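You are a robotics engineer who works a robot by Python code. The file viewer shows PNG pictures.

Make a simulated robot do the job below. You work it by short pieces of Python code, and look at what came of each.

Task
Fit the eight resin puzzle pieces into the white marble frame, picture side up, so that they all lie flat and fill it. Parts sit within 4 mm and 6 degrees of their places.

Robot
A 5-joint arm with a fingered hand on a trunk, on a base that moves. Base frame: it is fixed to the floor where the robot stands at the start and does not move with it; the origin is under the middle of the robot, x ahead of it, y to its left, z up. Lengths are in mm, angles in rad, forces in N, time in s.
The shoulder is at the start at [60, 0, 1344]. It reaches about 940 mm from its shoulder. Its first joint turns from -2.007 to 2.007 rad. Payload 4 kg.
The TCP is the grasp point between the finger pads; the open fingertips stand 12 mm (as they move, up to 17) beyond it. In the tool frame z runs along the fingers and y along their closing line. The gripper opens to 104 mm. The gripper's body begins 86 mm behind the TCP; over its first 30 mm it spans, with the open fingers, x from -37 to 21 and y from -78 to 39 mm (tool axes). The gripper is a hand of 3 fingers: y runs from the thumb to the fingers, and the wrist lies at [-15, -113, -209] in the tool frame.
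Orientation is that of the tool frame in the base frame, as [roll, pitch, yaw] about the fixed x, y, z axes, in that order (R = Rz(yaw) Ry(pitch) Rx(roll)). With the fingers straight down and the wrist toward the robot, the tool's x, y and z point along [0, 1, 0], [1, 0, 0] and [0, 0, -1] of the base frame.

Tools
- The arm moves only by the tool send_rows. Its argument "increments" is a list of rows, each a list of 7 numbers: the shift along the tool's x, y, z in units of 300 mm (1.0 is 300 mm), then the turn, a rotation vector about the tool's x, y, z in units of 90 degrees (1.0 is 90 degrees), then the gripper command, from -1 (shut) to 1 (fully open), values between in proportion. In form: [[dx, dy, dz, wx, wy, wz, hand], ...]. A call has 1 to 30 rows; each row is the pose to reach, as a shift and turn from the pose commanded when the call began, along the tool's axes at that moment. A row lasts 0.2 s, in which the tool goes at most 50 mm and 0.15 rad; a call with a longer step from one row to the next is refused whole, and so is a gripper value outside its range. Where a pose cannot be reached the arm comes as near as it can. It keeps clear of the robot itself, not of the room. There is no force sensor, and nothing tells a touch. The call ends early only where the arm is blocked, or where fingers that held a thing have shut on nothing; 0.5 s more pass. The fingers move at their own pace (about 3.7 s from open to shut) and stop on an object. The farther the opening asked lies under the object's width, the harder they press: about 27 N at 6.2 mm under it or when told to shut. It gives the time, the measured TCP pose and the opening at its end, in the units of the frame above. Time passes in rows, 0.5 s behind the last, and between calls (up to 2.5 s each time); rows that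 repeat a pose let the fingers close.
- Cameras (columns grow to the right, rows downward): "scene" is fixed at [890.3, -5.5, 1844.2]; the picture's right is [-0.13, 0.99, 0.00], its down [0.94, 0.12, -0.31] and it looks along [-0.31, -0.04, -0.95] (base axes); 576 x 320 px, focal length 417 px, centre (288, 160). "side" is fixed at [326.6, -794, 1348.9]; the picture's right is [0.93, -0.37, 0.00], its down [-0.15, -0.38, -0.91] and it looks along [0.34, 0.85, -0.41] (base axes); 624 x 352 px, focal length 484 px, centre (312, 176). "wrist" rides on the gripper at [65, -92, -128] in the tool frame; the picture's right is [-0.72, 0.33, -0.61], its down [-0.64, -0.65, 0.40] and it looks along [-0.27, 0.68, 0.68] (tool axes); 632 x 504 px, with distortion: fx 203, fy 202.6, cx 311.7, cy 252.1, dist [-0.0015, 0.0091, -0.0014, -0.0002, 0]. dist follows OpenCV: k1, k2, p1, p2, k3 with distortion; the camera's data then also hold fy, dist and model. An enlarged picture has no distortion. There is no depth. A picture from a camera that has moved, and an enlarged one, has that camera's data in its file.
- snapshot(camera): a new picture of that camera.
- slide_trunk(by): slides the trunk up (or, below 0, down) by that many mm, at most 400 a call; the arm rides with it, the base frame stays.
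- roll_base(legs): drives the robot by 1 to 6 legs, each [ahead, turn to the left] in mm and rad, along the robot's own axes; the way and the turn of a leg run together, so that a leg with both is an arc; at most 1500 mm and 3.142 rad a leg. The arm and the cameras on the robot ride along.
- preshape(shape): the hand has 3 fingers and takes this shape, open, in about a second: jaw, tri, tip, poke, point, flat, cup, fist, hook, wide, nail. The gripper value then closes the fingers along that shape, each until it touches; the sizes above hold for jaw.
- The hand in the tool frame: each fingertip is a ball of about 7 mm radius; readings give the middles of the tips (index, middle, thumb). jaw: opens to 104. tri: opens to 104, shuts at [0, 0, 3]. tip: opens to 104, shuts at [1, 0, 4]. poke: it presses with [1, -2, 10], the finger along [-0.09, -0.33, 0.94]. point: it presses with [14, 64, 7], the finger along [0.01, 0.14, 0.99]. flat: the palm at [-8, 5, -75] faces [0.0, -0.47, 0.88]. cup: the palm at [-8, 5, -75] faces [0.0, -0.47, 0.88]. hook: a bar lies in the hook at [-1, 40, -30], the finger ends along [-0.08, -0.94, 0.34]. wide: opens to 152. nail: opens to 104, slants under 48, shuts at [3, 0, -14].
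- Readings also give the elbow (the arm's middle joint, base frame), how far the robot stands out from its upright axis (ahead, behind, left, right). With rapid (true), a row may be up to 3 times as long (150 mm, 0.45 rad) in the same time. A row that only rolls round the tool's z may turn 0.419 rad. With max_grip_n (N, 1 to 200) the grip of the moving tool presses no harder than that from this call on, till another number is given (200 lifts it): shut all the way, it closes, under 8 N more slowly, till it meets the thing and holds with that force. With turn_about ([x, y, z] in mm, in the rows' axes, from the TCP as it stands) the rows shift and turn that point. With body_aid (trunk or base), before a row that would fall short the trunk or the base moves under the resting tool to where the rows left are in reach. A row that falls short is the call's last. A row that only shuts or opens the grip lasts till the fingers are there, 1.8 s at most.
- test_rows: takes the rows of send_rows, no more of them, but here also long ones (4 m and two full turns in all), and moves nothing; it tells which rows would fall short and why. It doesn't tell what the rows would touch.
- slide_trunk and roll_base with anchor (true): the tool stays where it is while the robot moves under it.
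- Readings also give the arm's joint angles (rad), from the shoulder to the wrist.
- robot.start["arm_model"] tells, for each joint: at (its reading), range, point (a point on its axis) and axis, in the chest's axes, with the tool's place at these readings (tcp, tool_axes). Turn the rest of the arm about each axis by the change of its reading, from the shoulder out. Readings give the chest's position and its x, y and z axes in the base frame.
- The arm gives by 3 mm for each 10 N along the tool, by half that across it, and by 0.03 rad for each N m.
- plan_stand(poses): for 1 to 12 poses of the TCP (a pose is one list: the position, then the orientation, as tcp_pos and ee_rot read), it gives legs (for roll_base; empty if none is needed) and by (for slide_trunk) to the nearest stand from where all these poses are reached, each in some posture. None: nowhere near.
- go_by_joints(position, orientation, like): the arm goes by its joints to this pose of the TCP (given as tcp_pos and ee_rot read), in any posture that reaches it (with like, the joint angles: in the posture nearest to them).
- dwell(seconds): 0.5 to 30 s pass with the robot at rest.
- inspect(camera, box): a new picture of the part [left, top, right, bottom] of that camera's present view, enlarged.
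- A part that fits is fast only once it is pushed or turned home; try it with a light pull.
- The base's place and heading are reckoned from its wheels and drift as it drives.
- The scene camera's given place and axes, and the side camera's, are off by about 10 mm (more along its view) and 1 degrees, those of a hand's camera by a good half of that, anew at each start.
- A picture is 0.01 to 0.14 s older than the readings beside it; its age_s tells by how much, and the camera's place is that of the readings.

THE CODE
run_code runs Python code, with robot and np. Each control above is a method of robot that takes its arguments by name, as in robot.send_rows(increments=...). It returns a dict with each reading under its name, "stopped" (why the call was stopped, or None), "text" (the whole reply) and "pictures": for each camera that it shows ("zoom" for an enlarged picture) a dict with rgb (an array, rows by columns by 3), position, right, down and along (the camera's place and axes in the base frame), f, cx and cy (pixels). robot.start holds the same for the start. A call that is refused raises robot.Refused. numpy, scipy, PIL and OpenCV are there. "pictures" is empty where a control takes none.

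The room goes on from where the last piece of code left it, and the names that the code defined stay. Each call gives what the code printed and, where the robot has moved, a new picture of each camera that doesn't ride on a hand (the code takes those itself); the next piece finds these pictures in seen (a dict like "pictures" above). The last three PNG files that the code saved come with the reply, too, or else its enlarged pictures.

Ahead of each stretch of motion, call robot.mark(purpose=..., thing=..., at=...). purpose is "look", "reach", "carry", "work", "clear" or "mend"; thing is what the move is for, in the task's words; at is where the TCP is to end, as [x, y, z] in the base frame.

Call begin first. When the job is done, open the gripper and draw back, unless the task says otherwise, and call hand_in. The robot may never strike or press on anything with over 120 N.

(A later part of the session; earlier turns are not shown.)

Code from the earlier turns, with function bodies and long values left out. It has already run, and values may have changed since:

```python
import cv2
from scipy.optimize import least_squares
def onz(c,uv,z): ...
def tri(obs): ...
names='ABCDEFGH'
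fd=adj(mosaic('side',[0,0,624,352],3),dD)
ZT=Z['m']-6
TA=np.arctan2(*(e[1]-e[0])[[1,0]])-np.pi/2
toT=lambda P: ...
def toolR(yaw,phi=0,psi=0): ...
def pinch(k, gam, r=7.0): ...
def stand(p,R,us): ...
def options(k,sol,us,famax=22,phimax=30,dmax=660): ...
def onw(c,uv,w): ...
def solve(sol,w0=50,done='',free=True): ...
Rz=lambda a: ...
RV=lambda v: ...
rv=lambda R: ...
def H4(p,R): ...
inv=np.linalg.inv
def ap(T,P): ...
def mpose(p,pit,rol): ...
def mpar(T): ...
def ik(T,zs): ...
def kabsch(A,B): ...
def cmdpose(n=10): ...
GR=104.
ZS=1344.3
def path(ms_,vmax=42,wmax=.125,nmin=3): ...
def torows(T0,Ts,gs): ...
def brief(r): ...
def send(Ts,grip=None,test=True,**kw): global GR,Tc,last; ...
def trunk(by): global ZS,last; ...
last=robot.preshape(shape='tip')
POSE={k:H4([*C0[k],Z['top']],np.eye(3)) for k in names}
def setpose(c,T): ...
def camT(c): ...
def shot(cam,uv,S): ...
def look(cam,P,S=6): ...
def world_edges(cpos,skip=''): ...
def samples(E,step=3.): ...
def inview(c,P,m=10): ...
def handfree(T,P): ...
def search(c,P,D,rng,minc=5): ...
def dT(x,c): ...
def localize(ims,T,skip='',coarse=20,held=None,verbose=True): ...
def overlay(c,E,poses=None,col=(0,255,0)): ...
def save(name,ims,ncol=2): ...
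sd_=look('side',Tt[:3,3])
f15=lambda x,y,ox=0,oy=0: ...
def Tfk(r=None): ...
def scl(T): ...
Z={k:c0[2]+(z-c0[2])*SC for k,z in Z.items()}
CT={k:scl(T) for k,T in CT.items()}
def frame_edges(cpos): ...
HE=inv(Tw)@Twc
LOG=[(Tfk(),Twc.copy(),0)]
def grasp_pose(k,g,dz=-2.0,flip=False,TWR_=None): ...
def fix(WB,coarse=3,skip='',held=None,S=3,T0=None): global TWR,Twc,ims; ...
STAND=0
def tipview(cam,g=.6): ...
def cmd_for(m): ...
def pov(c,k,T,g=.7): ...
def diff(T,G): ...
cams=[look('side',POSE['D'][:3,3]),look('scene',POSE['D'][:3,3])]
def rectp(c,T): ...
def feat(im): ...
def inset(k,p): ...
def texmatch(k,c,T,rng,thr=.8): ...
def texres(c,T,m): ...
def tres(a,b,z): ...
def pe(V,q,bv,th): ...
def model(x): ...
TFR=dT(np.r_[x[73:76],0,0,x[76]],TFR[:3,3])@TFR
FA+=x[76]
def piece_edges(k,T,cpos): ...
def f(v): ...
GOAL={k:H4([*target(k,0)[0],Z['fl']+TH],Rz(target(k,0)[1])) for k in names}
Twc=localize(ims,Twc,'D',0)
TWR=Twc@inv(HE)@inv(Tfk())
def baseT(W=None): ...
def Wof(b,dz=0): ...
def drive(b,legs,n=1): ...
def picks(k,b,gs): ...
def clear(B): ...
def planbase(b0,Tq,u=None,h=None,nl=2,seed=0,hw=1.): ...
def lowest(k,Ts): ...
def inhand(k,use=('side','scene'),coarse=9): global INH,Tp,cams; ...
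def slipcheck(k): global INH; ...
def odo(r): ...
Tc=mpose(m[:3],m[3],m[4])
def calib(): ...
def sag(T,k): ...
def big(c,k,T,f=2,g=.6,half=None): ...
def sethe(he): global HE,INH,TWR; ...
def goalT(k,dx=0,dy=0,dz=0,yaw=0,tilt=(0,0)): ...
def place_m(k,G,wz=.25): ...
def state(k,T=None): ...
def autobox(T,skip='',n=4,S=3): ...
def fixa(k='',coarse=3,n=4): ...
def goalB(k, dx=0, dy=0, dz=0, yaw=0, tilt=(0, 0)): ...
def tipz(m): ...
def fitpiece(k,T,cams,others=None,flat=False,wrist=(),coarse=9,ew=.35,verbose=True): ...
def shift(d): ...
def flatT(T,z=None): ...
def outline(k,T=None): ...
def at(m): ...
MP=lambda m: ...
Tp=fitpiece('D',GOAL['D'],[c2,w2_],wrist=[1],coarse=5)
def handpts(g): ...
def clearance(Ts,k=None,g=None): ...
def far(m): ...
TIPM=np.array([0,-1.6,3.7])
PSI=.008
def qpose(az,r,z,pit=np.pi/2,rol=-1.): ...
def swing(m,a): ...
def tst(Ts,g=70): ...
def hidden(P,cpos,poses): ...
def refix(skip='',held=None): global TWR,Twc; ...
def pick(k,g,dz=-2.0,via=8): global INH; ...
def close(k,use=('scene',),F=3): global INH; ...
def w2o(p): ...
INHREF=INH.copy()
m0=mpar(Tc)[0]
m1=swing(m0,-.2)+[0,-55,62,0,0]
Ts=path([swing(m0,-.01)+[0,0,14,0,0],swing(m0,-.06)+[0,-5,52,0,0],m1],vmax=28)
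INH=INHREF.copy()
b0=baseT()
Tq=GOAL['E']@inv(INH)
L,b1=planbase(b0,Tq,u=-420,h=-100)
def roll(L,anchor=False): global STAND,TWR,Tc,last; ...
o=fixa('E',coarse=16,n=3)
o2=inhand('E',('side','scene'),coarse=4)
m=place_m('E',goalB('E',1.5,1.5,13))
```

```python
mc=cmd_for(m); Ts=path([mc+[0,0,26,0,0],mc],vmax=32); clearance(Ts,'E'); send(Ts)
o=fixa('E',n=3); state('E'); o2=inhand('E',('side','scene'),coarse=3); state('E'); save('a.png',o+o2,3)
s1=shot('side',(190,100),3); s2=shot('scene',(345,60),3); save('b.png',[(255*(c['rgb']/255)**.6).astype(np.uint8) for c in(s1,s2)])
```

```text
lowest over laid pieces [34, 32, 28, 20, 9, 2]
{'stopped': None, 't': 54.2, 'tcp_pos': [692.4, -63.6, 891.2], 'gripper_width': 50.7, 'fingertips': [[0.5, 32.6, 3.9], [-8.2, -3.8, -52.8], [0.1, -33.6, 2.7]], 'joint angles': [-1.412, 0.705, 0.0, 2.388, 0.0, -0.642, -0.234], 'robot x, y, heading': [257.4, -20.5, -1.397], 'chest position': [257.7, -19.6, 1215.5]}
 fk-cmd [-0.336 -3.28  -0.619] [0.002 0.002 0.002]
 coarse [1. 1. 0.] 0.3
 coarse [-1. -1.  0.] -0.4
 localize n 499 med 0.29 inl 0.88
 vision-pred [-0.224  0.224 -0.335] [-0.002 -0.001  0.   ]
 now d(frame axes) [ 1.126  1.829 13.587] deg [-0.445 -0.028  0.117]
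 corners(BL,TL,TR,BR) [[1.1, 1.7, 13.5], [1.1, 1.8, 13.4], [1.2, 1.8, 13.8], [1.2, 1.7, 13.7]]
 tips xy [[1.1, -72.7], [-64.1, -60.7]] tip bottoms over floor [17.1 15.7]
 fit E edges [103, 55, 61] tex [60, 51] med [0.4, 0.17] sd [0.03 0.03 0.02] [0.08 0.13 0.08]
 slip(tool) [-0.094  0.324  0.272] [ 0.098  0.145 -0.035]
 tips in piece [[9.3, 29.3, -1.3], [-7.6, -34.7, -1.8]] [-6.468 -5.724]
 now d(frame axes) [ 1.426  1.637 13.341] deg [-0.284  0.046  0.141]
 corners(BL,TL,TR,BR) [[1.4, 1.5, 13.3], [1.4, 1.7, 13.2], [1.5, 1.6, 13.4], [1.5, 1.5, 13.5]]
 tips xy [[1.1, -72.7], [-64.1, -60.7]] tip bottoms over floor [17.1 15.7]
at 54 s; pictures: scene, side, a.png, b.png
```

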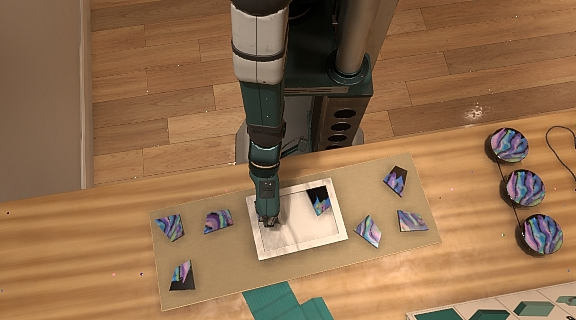

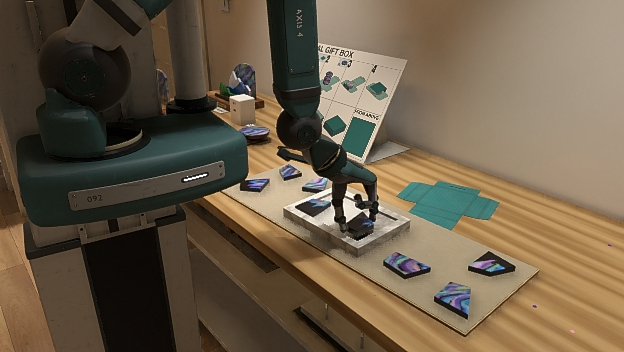

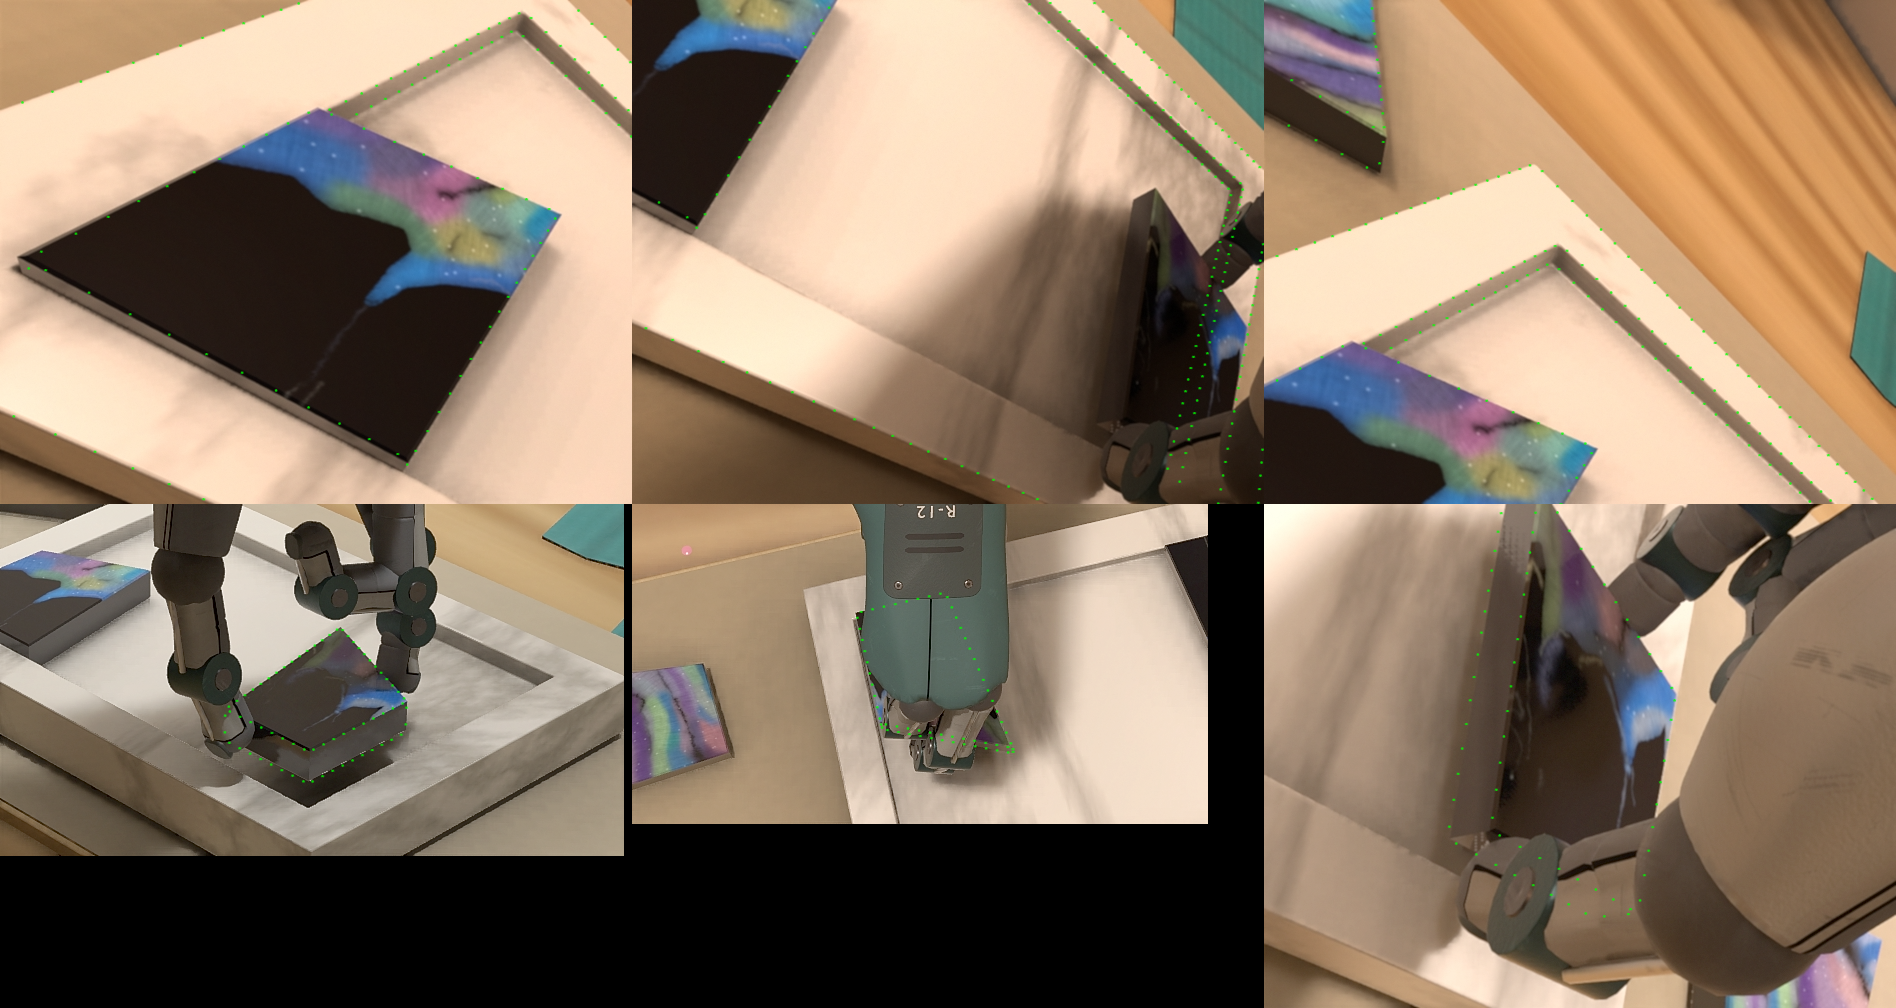

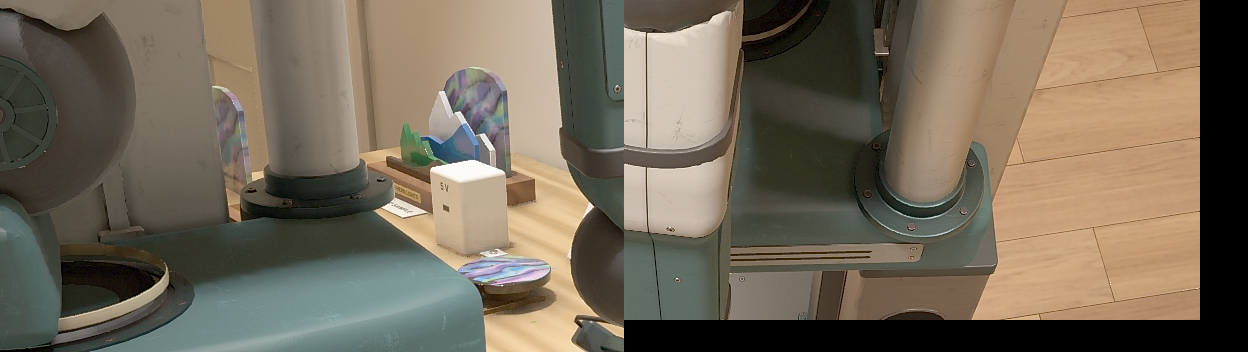

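```python
ma=place_m('E',goalB('E',.9,.9,6.2)); mb=place_m('E',goalB('E',-.2,-.3,5.0)); print(tipz(mb)); ma=cmd_for(ma); mb=cmd_for(mb); m0=mpar(Tc)[0]
send([MP(m0+(ma-m0)*.35),MP(m0+(ma-m0)*.75),MP(ma),MP((ma+mb)/2+[0,0,-.5,0,0]),MP(mb)])
o=fixa('E',n=2); o2=inhand('E',('side',),coarse=0); state('E')
def release(k,use=('side','scene'),extra=8):
    global Tp,cams
    robot.mark(purpose='clear',thing='resin puzzle piece',at=[float(a) for a in np.array(last['tcp_pos'])+[0,0,40]])
    send([Tc],grip=last['gripper_width']+3+extra); return laid(k,use)
def laid(k,use=('side','scene')):
    global Tp,cams
    fixa(k,n=2); cams=[look(c,GOAL[k][:3,3]) for c in use]+[setpose(shot('wrist',(305,295),4),Twc)]
    Tp=fitpiece(k,GOAL[k],cams,wrist=[len(use)],coarse=6,others={j:POSE[j] for j in names if j!=k}); state(k,Tp); POSE[k]=Tp.copy()
    print(' tip gaps',-inset(k,ap(inv(Tp)@Twc@inv(HE),last['fingertips'])[[0,2],:2])-[7,8])
    return [pov(c,k,Tp) for c in cams]
o3=release('E'); save('a.png',o2+o3,3)
```

```text
plan d(frame axes) [0.898 0.961 6.193] deg [-0.287 -0.012 -0.005] q [ -1.41   0.73   2.38  -0.66  -0.23 327.48]
 plan d(frame axes) [-0.203 -0.205  4.989] deg [-0.447 -0.017 -0.007] q [ -1.41   0.74   2.38  -0.67  -0.24 327.24]
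[8.84  7.282]
{'stopped': None, 't': 55.4, 'tcp_pos': [691.4, -66.2, 882.3], 'gripper_width': 50.7, 'fingertips': [[0.5, 32.6, 3.9], [-8.2, -3.8, -52.8], [1.1, -33.8, 2.6]], 'joint angles': [-1.408, 0.733, 0.0, 2.377, 0.0, -0.658, -0.237], 'robot x, y, heading': [257.4, -20.5, -1.397], 'chest position': [257.3, -19.4, 1215.6]}
 fk-cmd [-0.642 -2.144 -0.316] [0.005 0.002 0.   ]
 coarse [-1. -1.  0.] -0.44999999999999996
 coarse [2. 1. 0.] 0.8
 localize n 286 med 0.26 inl 0.86
 vision-pred [-0.521  0.289  0.013] [-0.002  0.003  0.   ]
 fit E edges [106, 66] tex [57, 52] med [0.27, 0.23] sd [0.03 0.03 0.02] [0.09 0.13 0.09]
 slip(tool) [ 0.313  0.135 -0.178] [0.054 0.235 0.513]
 tips in piece [[9.3, 29.2, -1.5], [-8.0, -34.9, -1.9]] [-6.369 -5.977]
 now d(frame axes) [0.77  0.616 5.418] deg [-0.193  0.283 -0.439]
 corners(BL,TL,TR,BR) [[0.8, 0.8, 5.5], [0.9, 0.3, 5.1], [0.5, 0.5, 5.4], [0.5, 0.8, 5.6]]
 tips xy [[0.2, -74.1], [-64.9, -61.0]] tip bottoms over floor [8.9 7.7]
{'stopped': None, 't': 56.7, 'tcp_pos': [691.5, -66.4, 882.0], 'gripper_width': 61.4, 'fingertips': [[0.4, 37.6, 3.8], [-8.2, -3.8, -52.8], [0.6, -40.2, 1.3]], 'joint angles': [-1.408, 0.733, 0.0, 2.377, 0.0, -0.658, -0.239], 'robot x, y, heading': [257.4, -20.5, -1.397], 'chest position': [257.4, -19.5, 1215.5]}
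 fk-cmd [-0.568 -2.166 -0.324] [ 0.005  0.001 -0.001]
 coarse [1. 1. 0.] 0.44999999999999996
 coarse [-2. -1.  0.] -0.8
 localize n 285 med 0.28 inl 0.87
 vision-pred [ 0.13  -0.21  -0.242] [ 0.     0.001 -0.002]
 fit E edges [87, 54, 96] tex [64, 60] med [0.28, 0.16] sd [0.03 0.03 0.02] [0.08 0.11 0.07]
 now d(frame axes) [ 1.71   1.021 -0.257] deg [ 0.105 -0.171 -0.08 ]
 corners(BL,TL,TR,BR) [[1.8, 1.1, -0.3], [1.8, 1.0, -0.1], [1.7, 1.0, -0.3], [1.7, 1.1, -0.4]]
 tips xy [[5.1, -75.4], [-71.3, -60.4]] tip bottoms over floor [8.9 8.8]
 tip gaps [3.725 5.242]
at 57 s; pictures: scene, side, a.png
```

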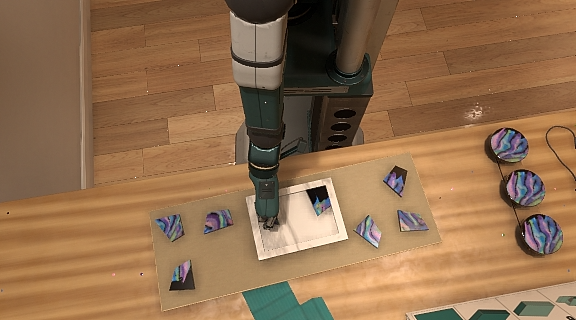

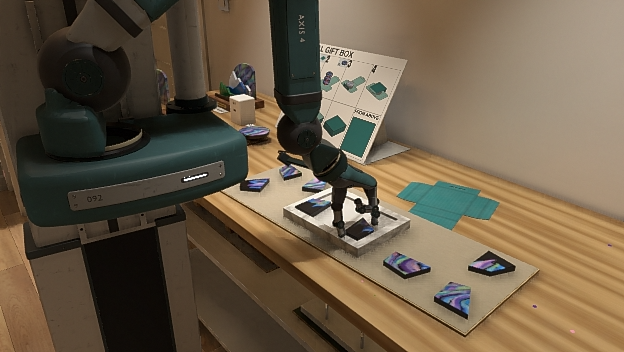

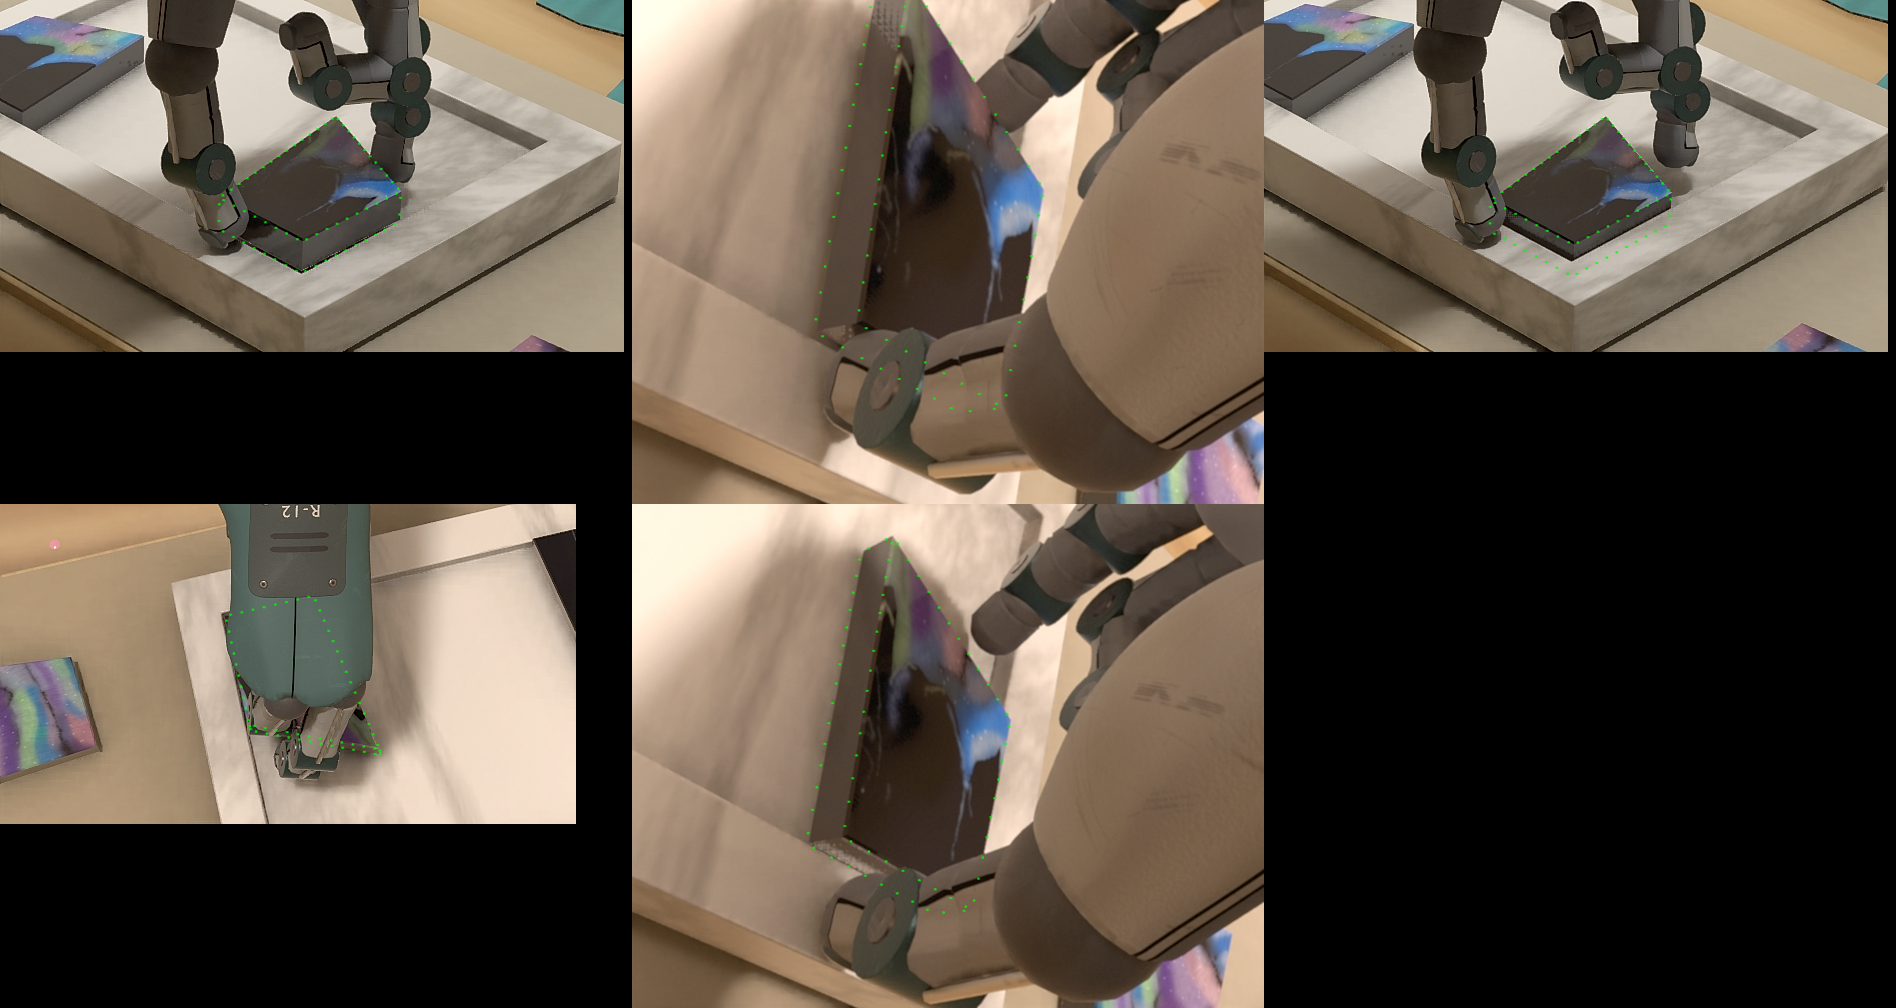

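```python
def tips_m(d_index,dz_thumb=None,d_thumb=None,dz_index=None):
    tp=np.array(last['fingertips'])[[0,2]]; m0=mpar(Tfk())[0]; P=ap(TWR@MP(m0),tp)
    def f(x):
        D=(ap(TWR@MP(np.r_[x,m0[4]]),tp)-P)@Rz(FA)
        return np.r_[D[0]-d_index,D[1,2]-dz_thumb] if d_index is not None else np.r_[D[1]-d_thumb,D[0,2]-dz_index]
    return cmd_for(np.r_[least_squares(f,m0[:4],x_scale=[1,1,1,.02]).x,m0[4]])
Ms=[tips_m(d,z) for d,z in[((-.5,.5,-3.5),.3),((-3,1.5,-6),.5),((-5,1.0,-6),.5),((-7.0,.4,-6),.5)]]
robot.mark(purpose='work',thing='resin puzzle piece',at=at(Ms[-1]))
send([MP(m) for m in Ms]); save('a.png',laid('E',('side',)),2)
```

```text
{'stopped': None, 't': 58.0, 'tcp_pos': [686.1, -68.8, 879.3], 'gripper_width': 65.0, 'fingertips': [[0.3, 37.6, 4.3], [-9.3, -4.2, -49.8], [-0.3, -37.9, 3.3]], 'joint angles': [-1.403, 0.721, 0.0, 2.351, 0.0, -0.539, -0.236], 'robot x, y, heading': [257.4, -20.5, -1.397], 'chest position': [257.5, -19.5, 1215.5]}
 fk-cmd [-0.621 -2.248 -1.319] [0.001 0.002 0.002]
 coarse [-1.  1.  0.] 0.0
 coarse [-1. -1.  0.] -0.4
 localize n 327 med 0.29 inl 0.89
 vision-pred [ 0.569 -0.43   0.113] [ 0.003 -0.004 -0.001]
 fit E edges [89, 104] tex [64, 60] med [0.22, 0.27] sd [0.03 0.03 0.02] [0.09 0.12 0.08]
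 now d(frame axes) [-0.384  1.609 -0.486] deg [ 0.204 -0.104 -0.111]
 corners(BL,TL,TR,BR) [[-0.3, 1.7, -0.5], [-0.3, 1.6, -0.3], [-0.4, 1.6, -0.5], [-0.4, 1.7, -0.6]]
 tips xy [[-1.6, -75.9], [-75.6, -61.7]] tip bottoms over floor [1.8 6.1]
 tip gaps [-0.103  7.498]
at 58 s; pictures: scene, side, a.png
```

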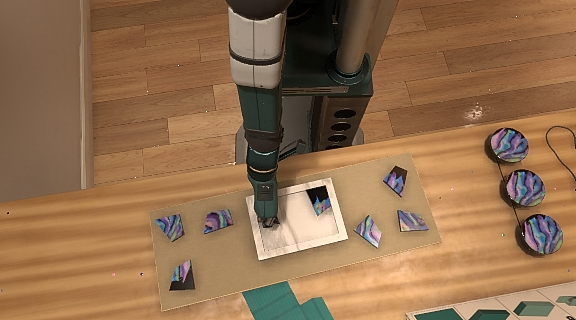

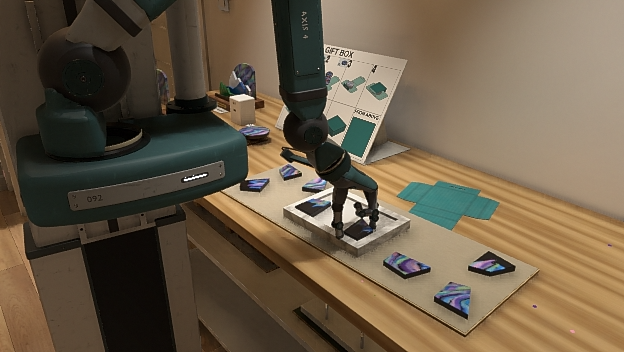

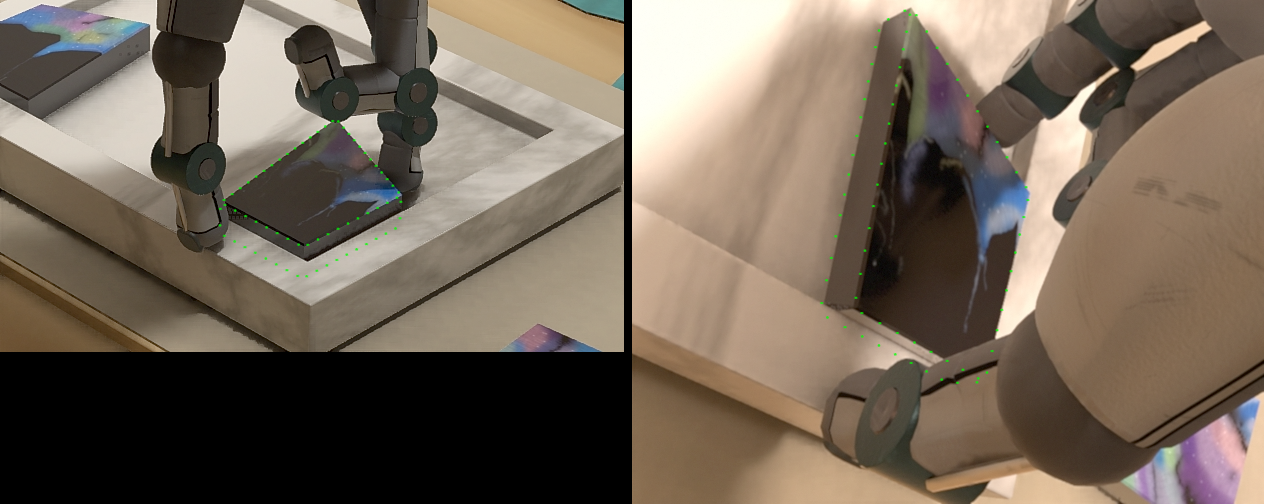

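```python
POSE['E']=flatT(POSE['E'])
def clear(B):
    B=np.atleast_2d(B); c,s_=np.cos(B[:,2]),np.sin(B[:,2]); f=lambda x,y:(B[:,0]+c*x-s_*y,B[:,1]+s_*x+c*y)
    wh=[f(x,y) for x in(-40,40) for y in(-320,320)]; co=[f(x,y) for x in(-200,-20) for y in(-150,150)]
    return np.c_[-40-np.max([B[:,0]+295]+[p[0] for p in wh],0),-165-np.max([p[0] for p in co],0),np.min([B[:,1]-295]+[p[1] for p in wh],0)+835]
def gpose(k,g,ph,dz=-2):
    gam=np.radians(g)+TA; pc=pinch(k,gam,7.5); R=toolR(gam,np.radians(ph),-PSI); return H4(ap(POSE[k],[*pc['mid'],dz])-R@TIPM,R)
he,xc=calib(); sethe(he); b0=baseT(); print(b0)
for g,ph in[(166,30),(168,30),(166,33)]:
    Tg=gpose('H',g,ph); print(g,ph,pinch('H',np.radians(g)+TA,7.5)['fa'])
    try:
        L,b1=planbase(b0,Tg,h=-72,nl=1); L2,b2=planbase(b1,GOAL['H']@inv(POSE['H'])@Tg,u=-400,nl=1); picks('F',b2,[310,314,318])
    except Exception as e: print(e)
for P in[(827,383),(1093,495)]: print(toT(onz(setpose(fd,CT['side']),P,ZT-2)))
print(onw(setpose(fd,CT['side']),(1223,180),207))
```

```text
calib [ 0.291  0.059  0.035 -0.002 -0.001  0.001 -0.317  0.004  0.001] tcp shift [-0.204 -0.221  0.11 ]
[[-0.4 -0.   0.2  0.5 -1.4 -0.3]
 [-0.2  0.   0.3  2.5 -1.8 -0.6]
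 [ 0.2  0.2  0.8  0.6  0.2 -0.3]
 [-0.2  0.  -0.1  2.2  3.   1.3]
 [-0.1 -0.6 -0.2  1.8  3.   0.5]
 [-0.1 -0.7 -0.3  2.3  3.1  0.1]
 [ 0.4  0.4  0.2  0.3  3.7  0.1]
 [ 0.7 -0.2  0.2  0.4  0.6  0.3]
 [ 0.1  0.1 -0.2 -1.1  0.2  0.3]
 [-0.6  0.4 -0.2 -2.3  1.8  0.5]
 [-0.4  0.1 -0.5 -2.1  2.5 -0.3]
 [ 0.2 -0.4 -0.3 -0.7  0.4 -0.7]]
[-423.42   112.429   -1.719]
166 30 8.262220443372437
legs [[-97.307, 0.461]] -> base [-431.  209.] -72.1 clear [ 60.  88. 662.] q [ -1.6    1.43   0.81   1.71  -2.38 667.5 ]
legs [[-670.012, -0.699]] -> base [-407.  865.] -112.1 clear [ 56.  28. 813.] q [ -0.9    1.69   0.21   0.42   0.76 726.18]
The truth value of an array with more than one element is ambiguous. Use a.any() or a.all()
168 30 10.188348249198263
The truth value of an array with more than one element is ambiguous. Use a.any() or a.all()
166 33 8.262220443372437
The truth value of an array with more than one element is ambiguous. Use a.any() or a.all()
[250.613 622.316]
[256.246 207.926]
(array([400.864, 207.   ]), np.float64(1102.1401210063157))
at 58 s; pictures: none, as the robot has not moved
```

```python
L2=356.6
for g,ph in[(166,30),(168,31),(170,31),(168,34)]:
    Tg=gpose('H',g,ph); print(g,ph,pinch('H',np.radians(g)+TA,7.5)['fa'])
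    La,b1=planbase(b0,Tg,h=-78,nl=1); Lb,b2=planbase(b1,GOAL['H']@inv(POSE['H'])@Tg,u=-392,nl=1); picks('F',b2,[314])
```

```text
166 30 8.262220443372437
legs [[-97.928, 0.356]] -> base [-426.  210.] -78.1 clear [ 59.  86. 662.] q [ -1.7    1.44   0.8    1.72  -2.38 668.58]
legs [[-635.784, -0.512]] -> base [-396.  838.] -107.4 clear [ 39.  28. 812.] q [ -0.81   1.6    0.41   0.31   0.76 694.63]
  F 314 ph -7.6 fa 10.0 mg 10.1 w 58.7 T [ -0.9    1.01   1.63  -0.17  -0.22 529.32] place [-16. 276. 121.   0.]
168 31 10.188348249198263
legs [[-73.236, 0.356]] -> base [-426.  185.] -78.1 clear [ 60.  86. 660.] q [ -1.75   1.49   0.71   1.77  -2.36 677.08]
legs [[-583.64, -0.516]] -> base [-397.  762.] -107.7 clear [ 40.  28. 783.] q [ -0.87   1.28   1.09  -0.06   0.78 631.89]
  F 314 ph -4.4 fa 10.0 mg 10.1 w 58.7 T [ -0.98   0.92   1.87  -0.31  -0.13 472.37] place [-12. 270.  89.   0.]
170 31 12.86995599501179
legs [[-54.772, 0.356]] -> base [-425.  167.] -78.1 clear [ 60.  86. 658.] q [ -1.78   1.52   0.64   1.81  -2.36 682.13]
legs [[-554.014, -0.519]] -> base [-397.  714.] -107.8 clear [ 40.  28. 761.] q [ -0.9    1.18   1.31  -0.18   0.78 595.07]
  F 314 ph -2.1 fa 10.0 mg 10.1 w 58.7 T [ -1.03   0.88   2.    -0.39  -0.06 438.52] place [ -9. 267.  66.   0.]
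168 34 10.188348249198263
legs [[-53.558, 0.356]] -> base [-425.  166.] -78.1 clear [ 60.  86. 658.] q [ -1.79   1.59   0.5    1.9   -2.31 690.75]
legs [[-548.637, -0.519]] -> base [-397.  707.] -107.8 clear [ 40.  28. 760.] q [ -0.91   1.18   1.36  -0.25   0.84 585.56]
  F 314 ph -1.8 fa 10.0 mg 10.1 w 58.7 T [ -1.04   0.88   2.01  -0.4   -0.05 434.04] place [ -8. 267.  63.   0.]
at 58 s; pictures: none, as the robot has not moved
```

```python
TwA=LOG[0][1]@inv(HE); ca=setpose(sd_,inv(TwA)@CT['side']); cb=setpose(cams[0],HE@inv(Twc)@CT['side'])
for nm,a,b in[('PIP',(647,258),(411,101)),('DIP',(494,236),(338,105)),('thumbIP',(228,228),(205,167)),('indexDIP',(712,280),(411,126))]:
    P,e=tri([(ca,f15(*a)),(cb,b)]); print(nm,P,e,'lowest over TCP at 31 deg',-(P[2]+8.2)*np.cos(.54)+P[0]*np.sin(.54))
save('a.png',[cv2.resize((255*(cams[0]['rgb']/255)**.6).astype(np.uint8),None,fx=2,fy=2,interpolation=cv2.INTER_CUBIC)],1)
```

```text
PIP [-12.331  32.877 -24.881] [0.214 0.214] lowest over TCP at 31 deg 7.967326373571186
DIP [-15.137   2.588 -30.69 ] [0.866 0.866] lowest over TCP at 31 deg 11.507368365808635
thumbIP [-12.731 -47.698 -22.396] [0.99 0.99] lowest over TCP at 31 deg 5.630227294015777
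indexDIP [ 5.22  48.181 -6.211] [1.821 1.821] lowest over TCP at 31 deg 0.977524312820512
at 58 s; pictures: a.png
```

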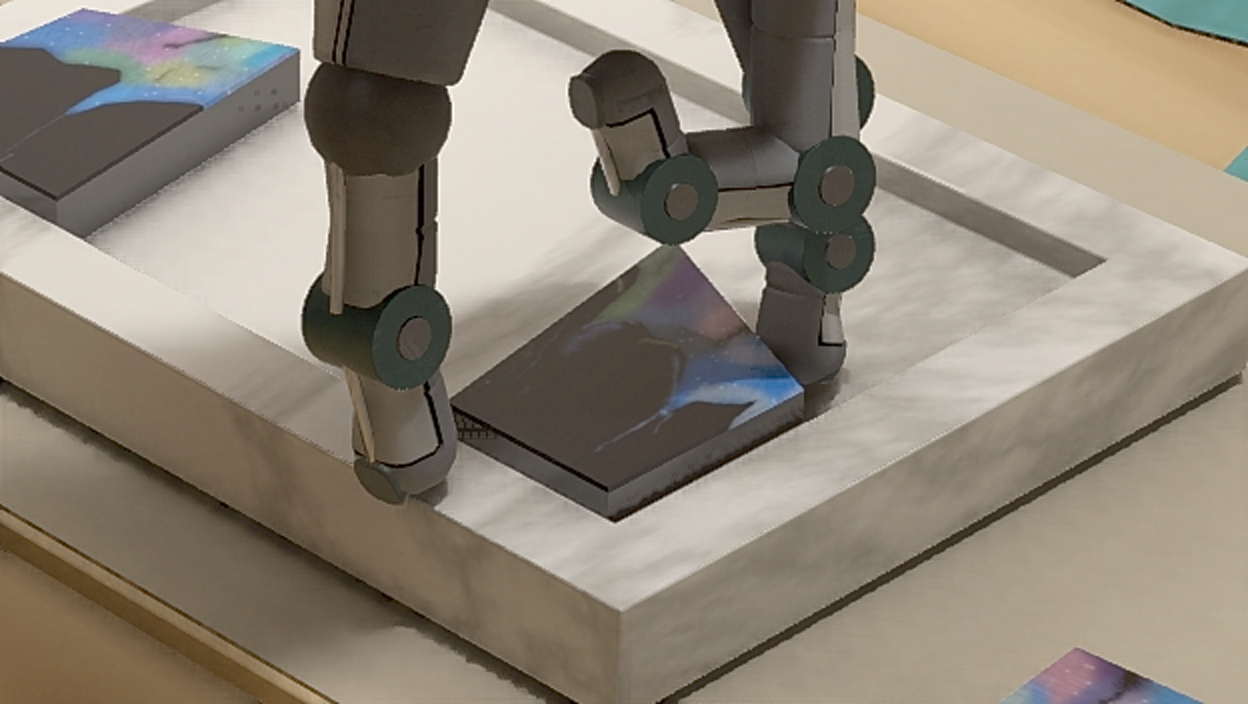

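```python
def handpts(g): return np.array([[0,g/2+7,4,7],[0,-g/2-8,3,8],[0,g/2+9,-10,10],[0,-g/2-9,-15,11],[-9,33,-24,11],[-9,3,-30,10],[65,-92,-128,28],[0,-45,-45,18]],float)
Tg=gpose('H',168,31); La,b1=planbase(b0,Tg,h=-76,nl=1)
m0=mpar(Tc)[0]; m1=np.r_[swing(m0,.1)[:2]+[0,70],942,1.3,-.8]
robot.mark(purpose='reach',thing='resin puzzle piece',at=w2o(Tg[:3,3]))
Ts=path([m0+shift([2,-1,16]),m0+shift([10,0,55]),m1],vmax=30); clearance(Ts); send(Ts,grip=[GR]*2+[59]*(len(Ts)-2))
roll(La)
o=fixa(coarse=14,n=3); print(baseT())
Tg,mg,ph,pc=grasp_pose('H',168); print(ph,ik(MP(mg),ZS))
m0=mpar(Tc)[0]; mh=far(mg)+[0,0,24,0,0]
Ts=path([np.r_[swing(mh,-.02)[:2],935,mh[3:]+[-.08,.1]],mh]); clearance(Ts); print(tst(Ts+[MP(far(mg))])); save('a.png',o,3)
```

```text
legs [[-73.212, 0.391]] -> base [-427.  185.] -76.1 clear [ 60.  87. 660.] q [ -1.71   1.48   0.71   1.77  -2.36 676.28]
 lowest over laid pieces [0, 21, 37, 40, 41, 41, 40, 40, 39, 39]
{'stopped': None, 't': 60.3, 'tcp_pos': [752.0, -16.2, 941.9], 'gripper_width': 61.9, 'fingertips': [[0.3, 35.8, 4.7], [-8.8, -4.3, -47.1], [0.2, -38.5, 4.1]], 'joint angles': [-1.555, 0.667, 0.0, 1.92, 0.0, 0.284, -0.798], 'robot x, y, heading': [257.4, -20.5, -1.397], 'chest position': [257.6, -19.4, 1215.5]}
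 fk-cmd [ 0.162 -3.052 -2.224] [0.    0.001 0.002]
{'stopped': None, 't': 62.2, 'tcp_pos': [685.4, 237.1, 940.5], 'gripper_width': 61.9, 'fingertips': [[0.3, 35.8, 4.7], [-8.8, -4.3, -47.1], [0.2, -38.5, 4.1]], 'joint angles': [-1.555, 0.665, 0.0, 1.923, 0.0, 0.281, -0.796], 'robot x, y, heading': [232.9, 49.2, -1.006], 'chest position': [231.2, 46.0, 1215.1]}
 planned [-426.612  185.107   -1.328] odometry [-424.351  186.314   -1.328]
 coarse [4. 2. 0.] 0.0
 coarse [0. 0. 0.] -0.4
 localize n 517 med 0.26 inl 0.86
 vision-pred [-3.679 -1.491  0.175] [0.001 0.007 0.005]
[-428.131  183.717   -1.323]
30.74965743374303 [ -1.71    1.479   0.714   1.764  -2.362 676.307]
 lowest over laid pieces [39, 38, 35, 34, 32, 30, 29, 28, 27, 26, 26, 25, 24, 23, 21, 18, 13, 5, -2]
every row is in reach
at 62 s; pictures: scene, side, a.png
```

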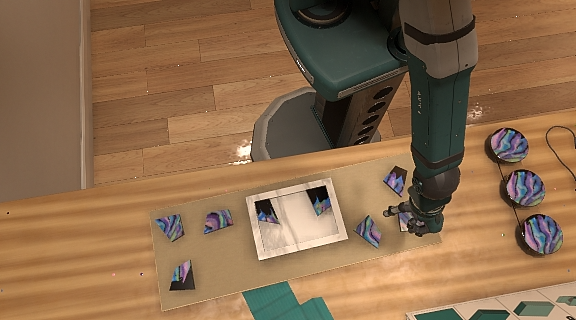

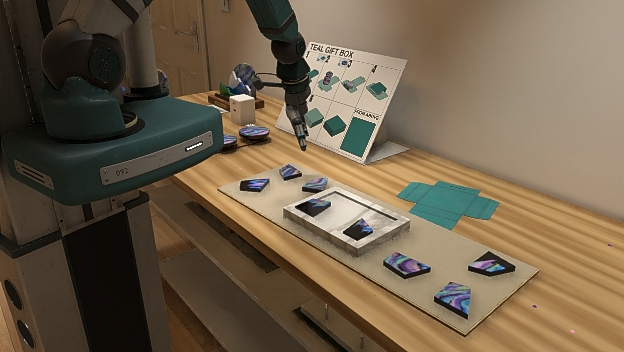

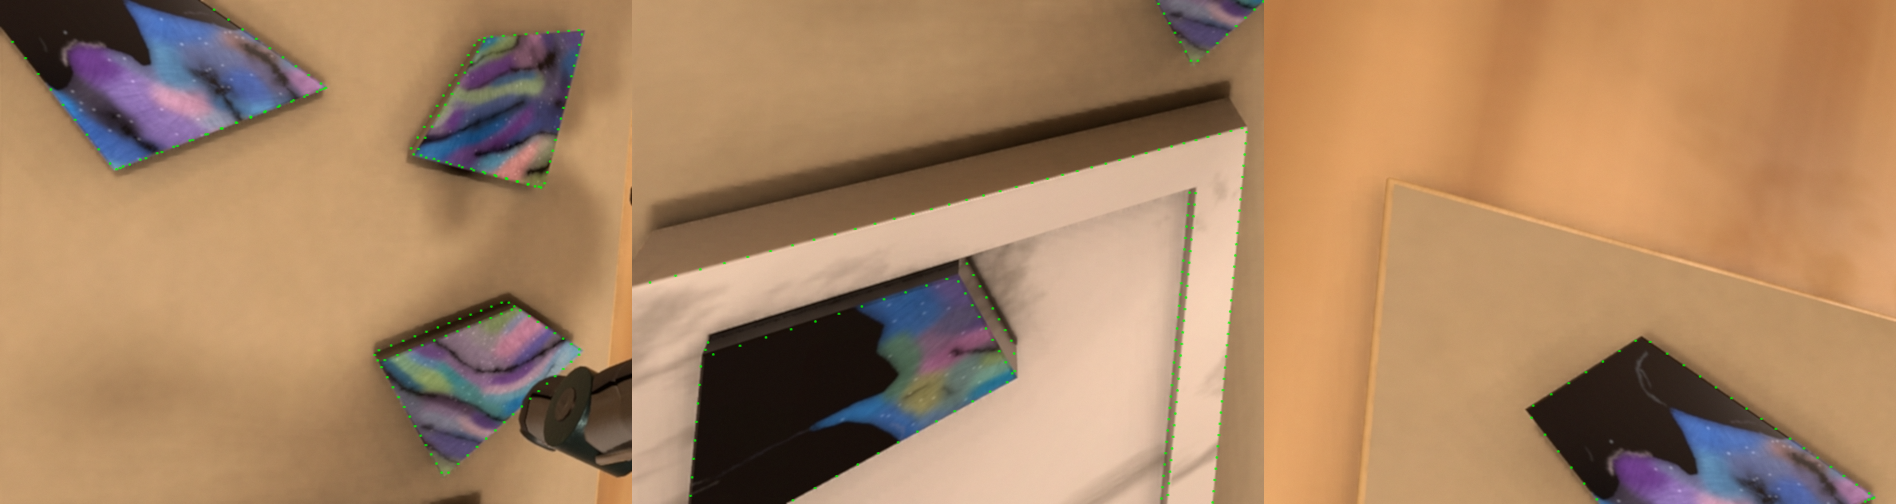

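```python
def survey(ks,use=('side','scene'),upd=True):
    cs_={c:[look(c,ap(TFR,[0,y,5])) for y in(-35,35)] for c in use}; 
    for k in ks:
        j=int((GOAL[k][:3,3]-TFR[:3,3])@TFR[:3,1]>0)
        T=fitpiece(k,POSE[k],[cs_[c][j] for c in use],coarse=4,others={i:POSE[i] for i in names if i!=k},verbose=False); print(k,*diff(T,GOAL[k]))
        if upd: POSE[k]=flatT(T)
    return [overlay(c,world_edges(c['position']),POSE) for v_ in cs_.values() for c in v_]
save('b.png',survey('DE'))
send(Ts); o=fixa(n=3); print(mpar(Tfk())[0]-grasp_pose('H',168)[1]); save('a.png',o+[tipview('side'),tipview('scene')],3)
```

```text
D d(frame axes) [-0.8   -0.815 -0.209] deg [0.073 0.033 0.087]
E d(frame axes) [-0.667  1.228 -0.229] deg [ 0.058  0.016 -0.068]
{'stopped': None, 't': 66.3, 'tcp_pos': [659.7, 285.4, 884.4], 'gripper_width': 61.9, 'fingertips': [[0.3, 35.8, 4.7], [-8.8, -4.3, -47.1], [0.2, -38.5, 4.1]], 'joint angles': [-1.709, 1.41, 0.0, 0.785, 0.0, 1.765, -2.36], 'robot x, y, heading': [233.0, 49.1, -1.006], 'chest position': [231.4, 45.9, 1215.1]}
 fk-cmd [ 0.925 -3.634 -0.955] [-0.002  0.002  0.001]
 coarse [1. 1. 0.] 0.0
 coarse [ 0. -1.  0.] 0.0
 localize n 860 med 0.39 inl 0.76
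 vision-pred [-1.536  0.043 -0.884] [-0.004 -0.004  0.003]
[ 0.066 -2.306 22.171 -0.003 -0.   ]
at 66 s; pictures: scene, side, b.png, a.png
```

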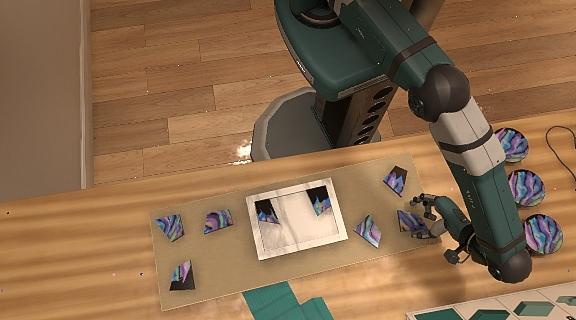

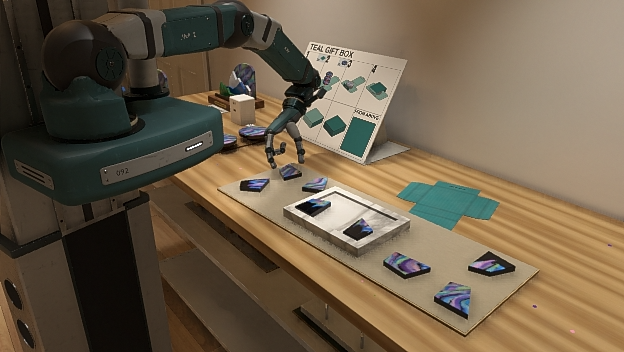

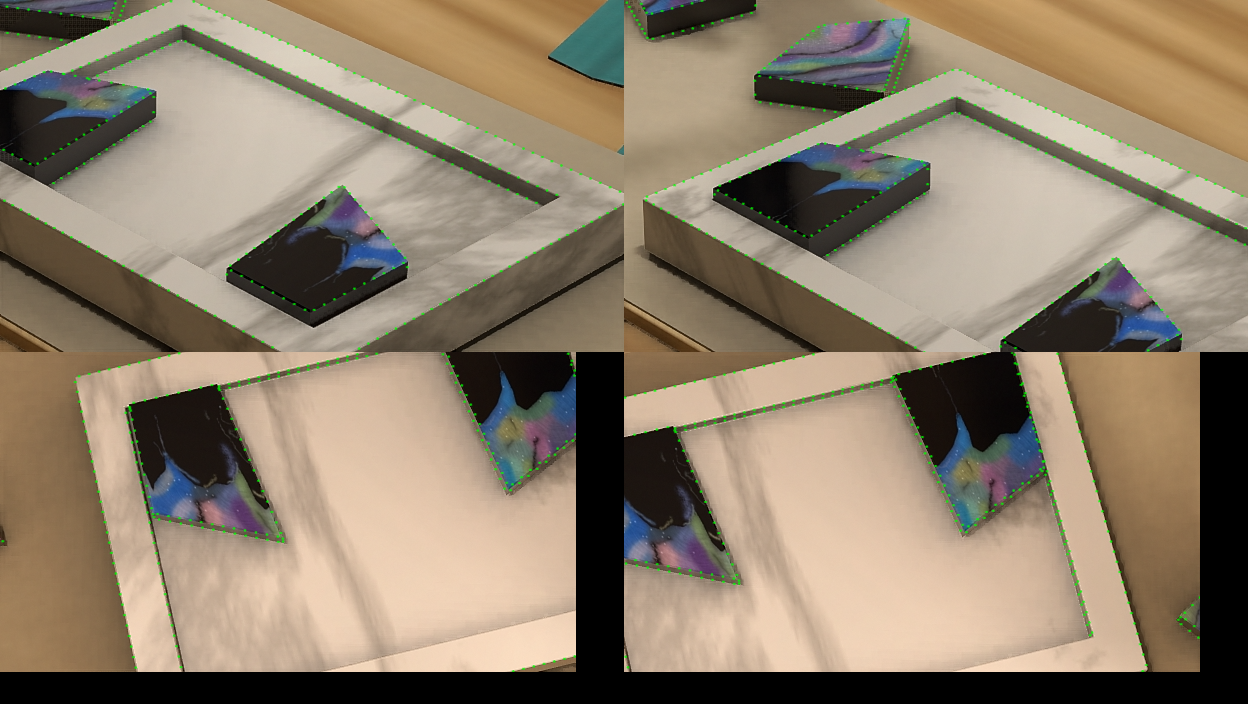

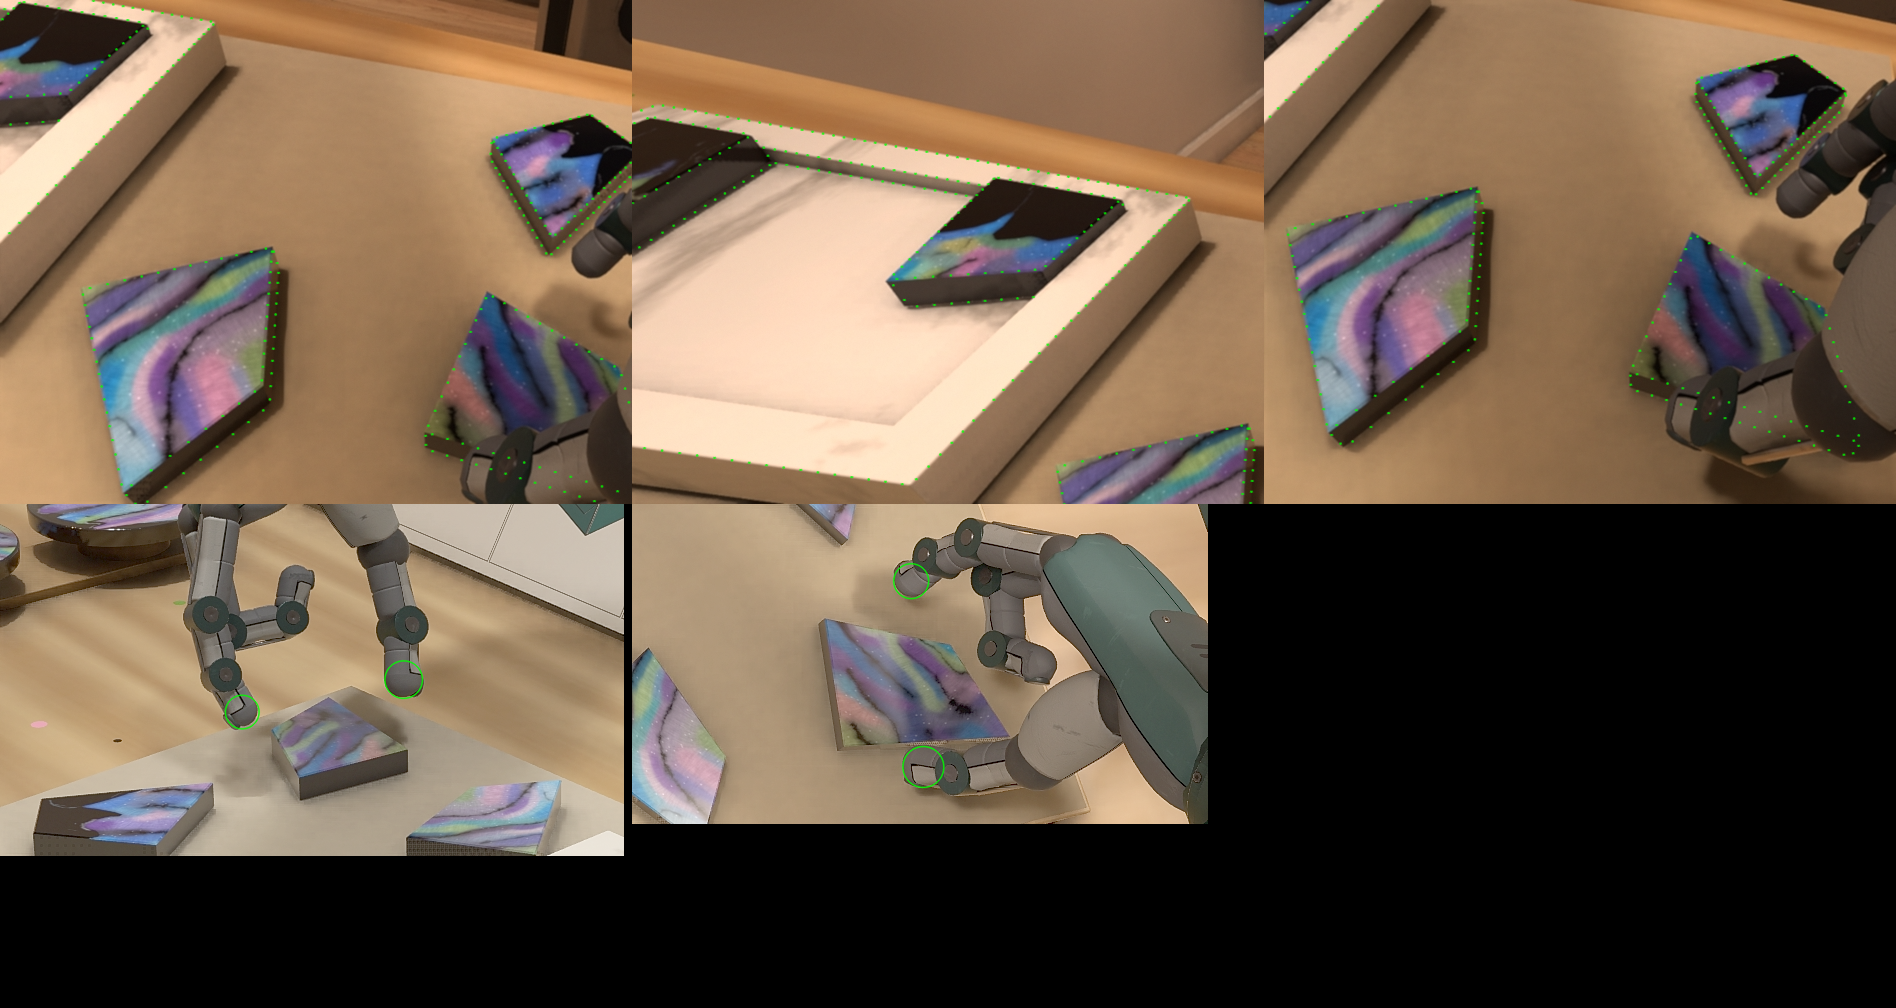

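```python
Z['fl']-=.22
for k in names: GOAL[k][2,3]-=.22
for k in 'DE': POSE[k][2,3]-=.22
o,err=pick('H',168)
if np.linalg.norm(err[:2])<2 and abs(err[2])<.9: o=close('H',('side','scene'))
save('a.png',o,3)
```

```text
phi 31.2 w 43.1 fa 10.2
{'stopped': None, 't': 67.8, 'tcp_pos': [659.7, 286.3, 862.3], 'gripper_width': 52.3, 'fingertips': [[0.1, 33.5, 3.6], [-8.8, -4.3, -47.1], [-0.7, -34.1, 3.3]], 'joint angles': [-1.709, 1.48, 0.0, 0.71, 0.0, 1.768, -2.36], 'robot x, y, heading': [233.0, 49.1, -1.006], 'chest position': [231.3, 45.7, 1215.1]}
 fk-cmd [ 0.769 -4.347 -1.451] [ 0.002 -0.001  0.003]
 coarse [1. 1. 0.] 0.0
 coarse [-1.  0.  0.] 0.40000000000000013
 localize n 817 med 0.37 inl 0.82
 vision-pred [-0.186 -0.016  0.589] [-0.003 -0.003  0.001]
 err(tool) [0.198 0.896 0.016] dz 0.09579843158576296 tips in piece [[-36.2, -2.5, -1.7], [31.0, 4.5, -1.9]]
{'stopped': None, 't': 69.1, 'tcp_pos': [659.9, 286.4, 861.9], 'gripper_width': 41.7, 'fingertips': [[0.1, 26.1, 3.7], [-8.6, -3.6, -51.3], [0.3, -29.0, 3.1]], 'joint angles': [-1.709, 1.482, 0.0, 0.709, 0.0, 1.768, -2.36], 'robot x, y, heading': [233.0, 49.1, -1.006], 'chest position': [231.4, 45.8, 1215.1]}
 fk-cmd [ 0.819 -4.704 -2.282] [ 0.001 -0.     0.002]
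 coarse [-1.  1.  0.] 0.15
 coarse [ 0. -1.  0.] 0.0
 localize n 658 med 0.36 inl 0.85
 vision-pred [ 0.584 -0.098  0.277] [ 0.004  0.002 -0.003]
 fit H edges [121, 118, 66] tex [105, 91, 89] med [0.58, 0.15] sd [0.02 0.02 0.02] [0.05 0.1  0.05]
 slip(tool) [ 0.064  0.925 -0.193] [ 0.055  0.067 -0.04 ]
 tips in piece [[-27.7, -2.0, -2.5], [27.2, 2.9, -2.1]] [-5.737 -6.091]
d(frame axes) [-0.877  0.296  0.202] deg [-0.071 -0.007  0.063]
at 69 s; pictures: scene, side, a.png
```

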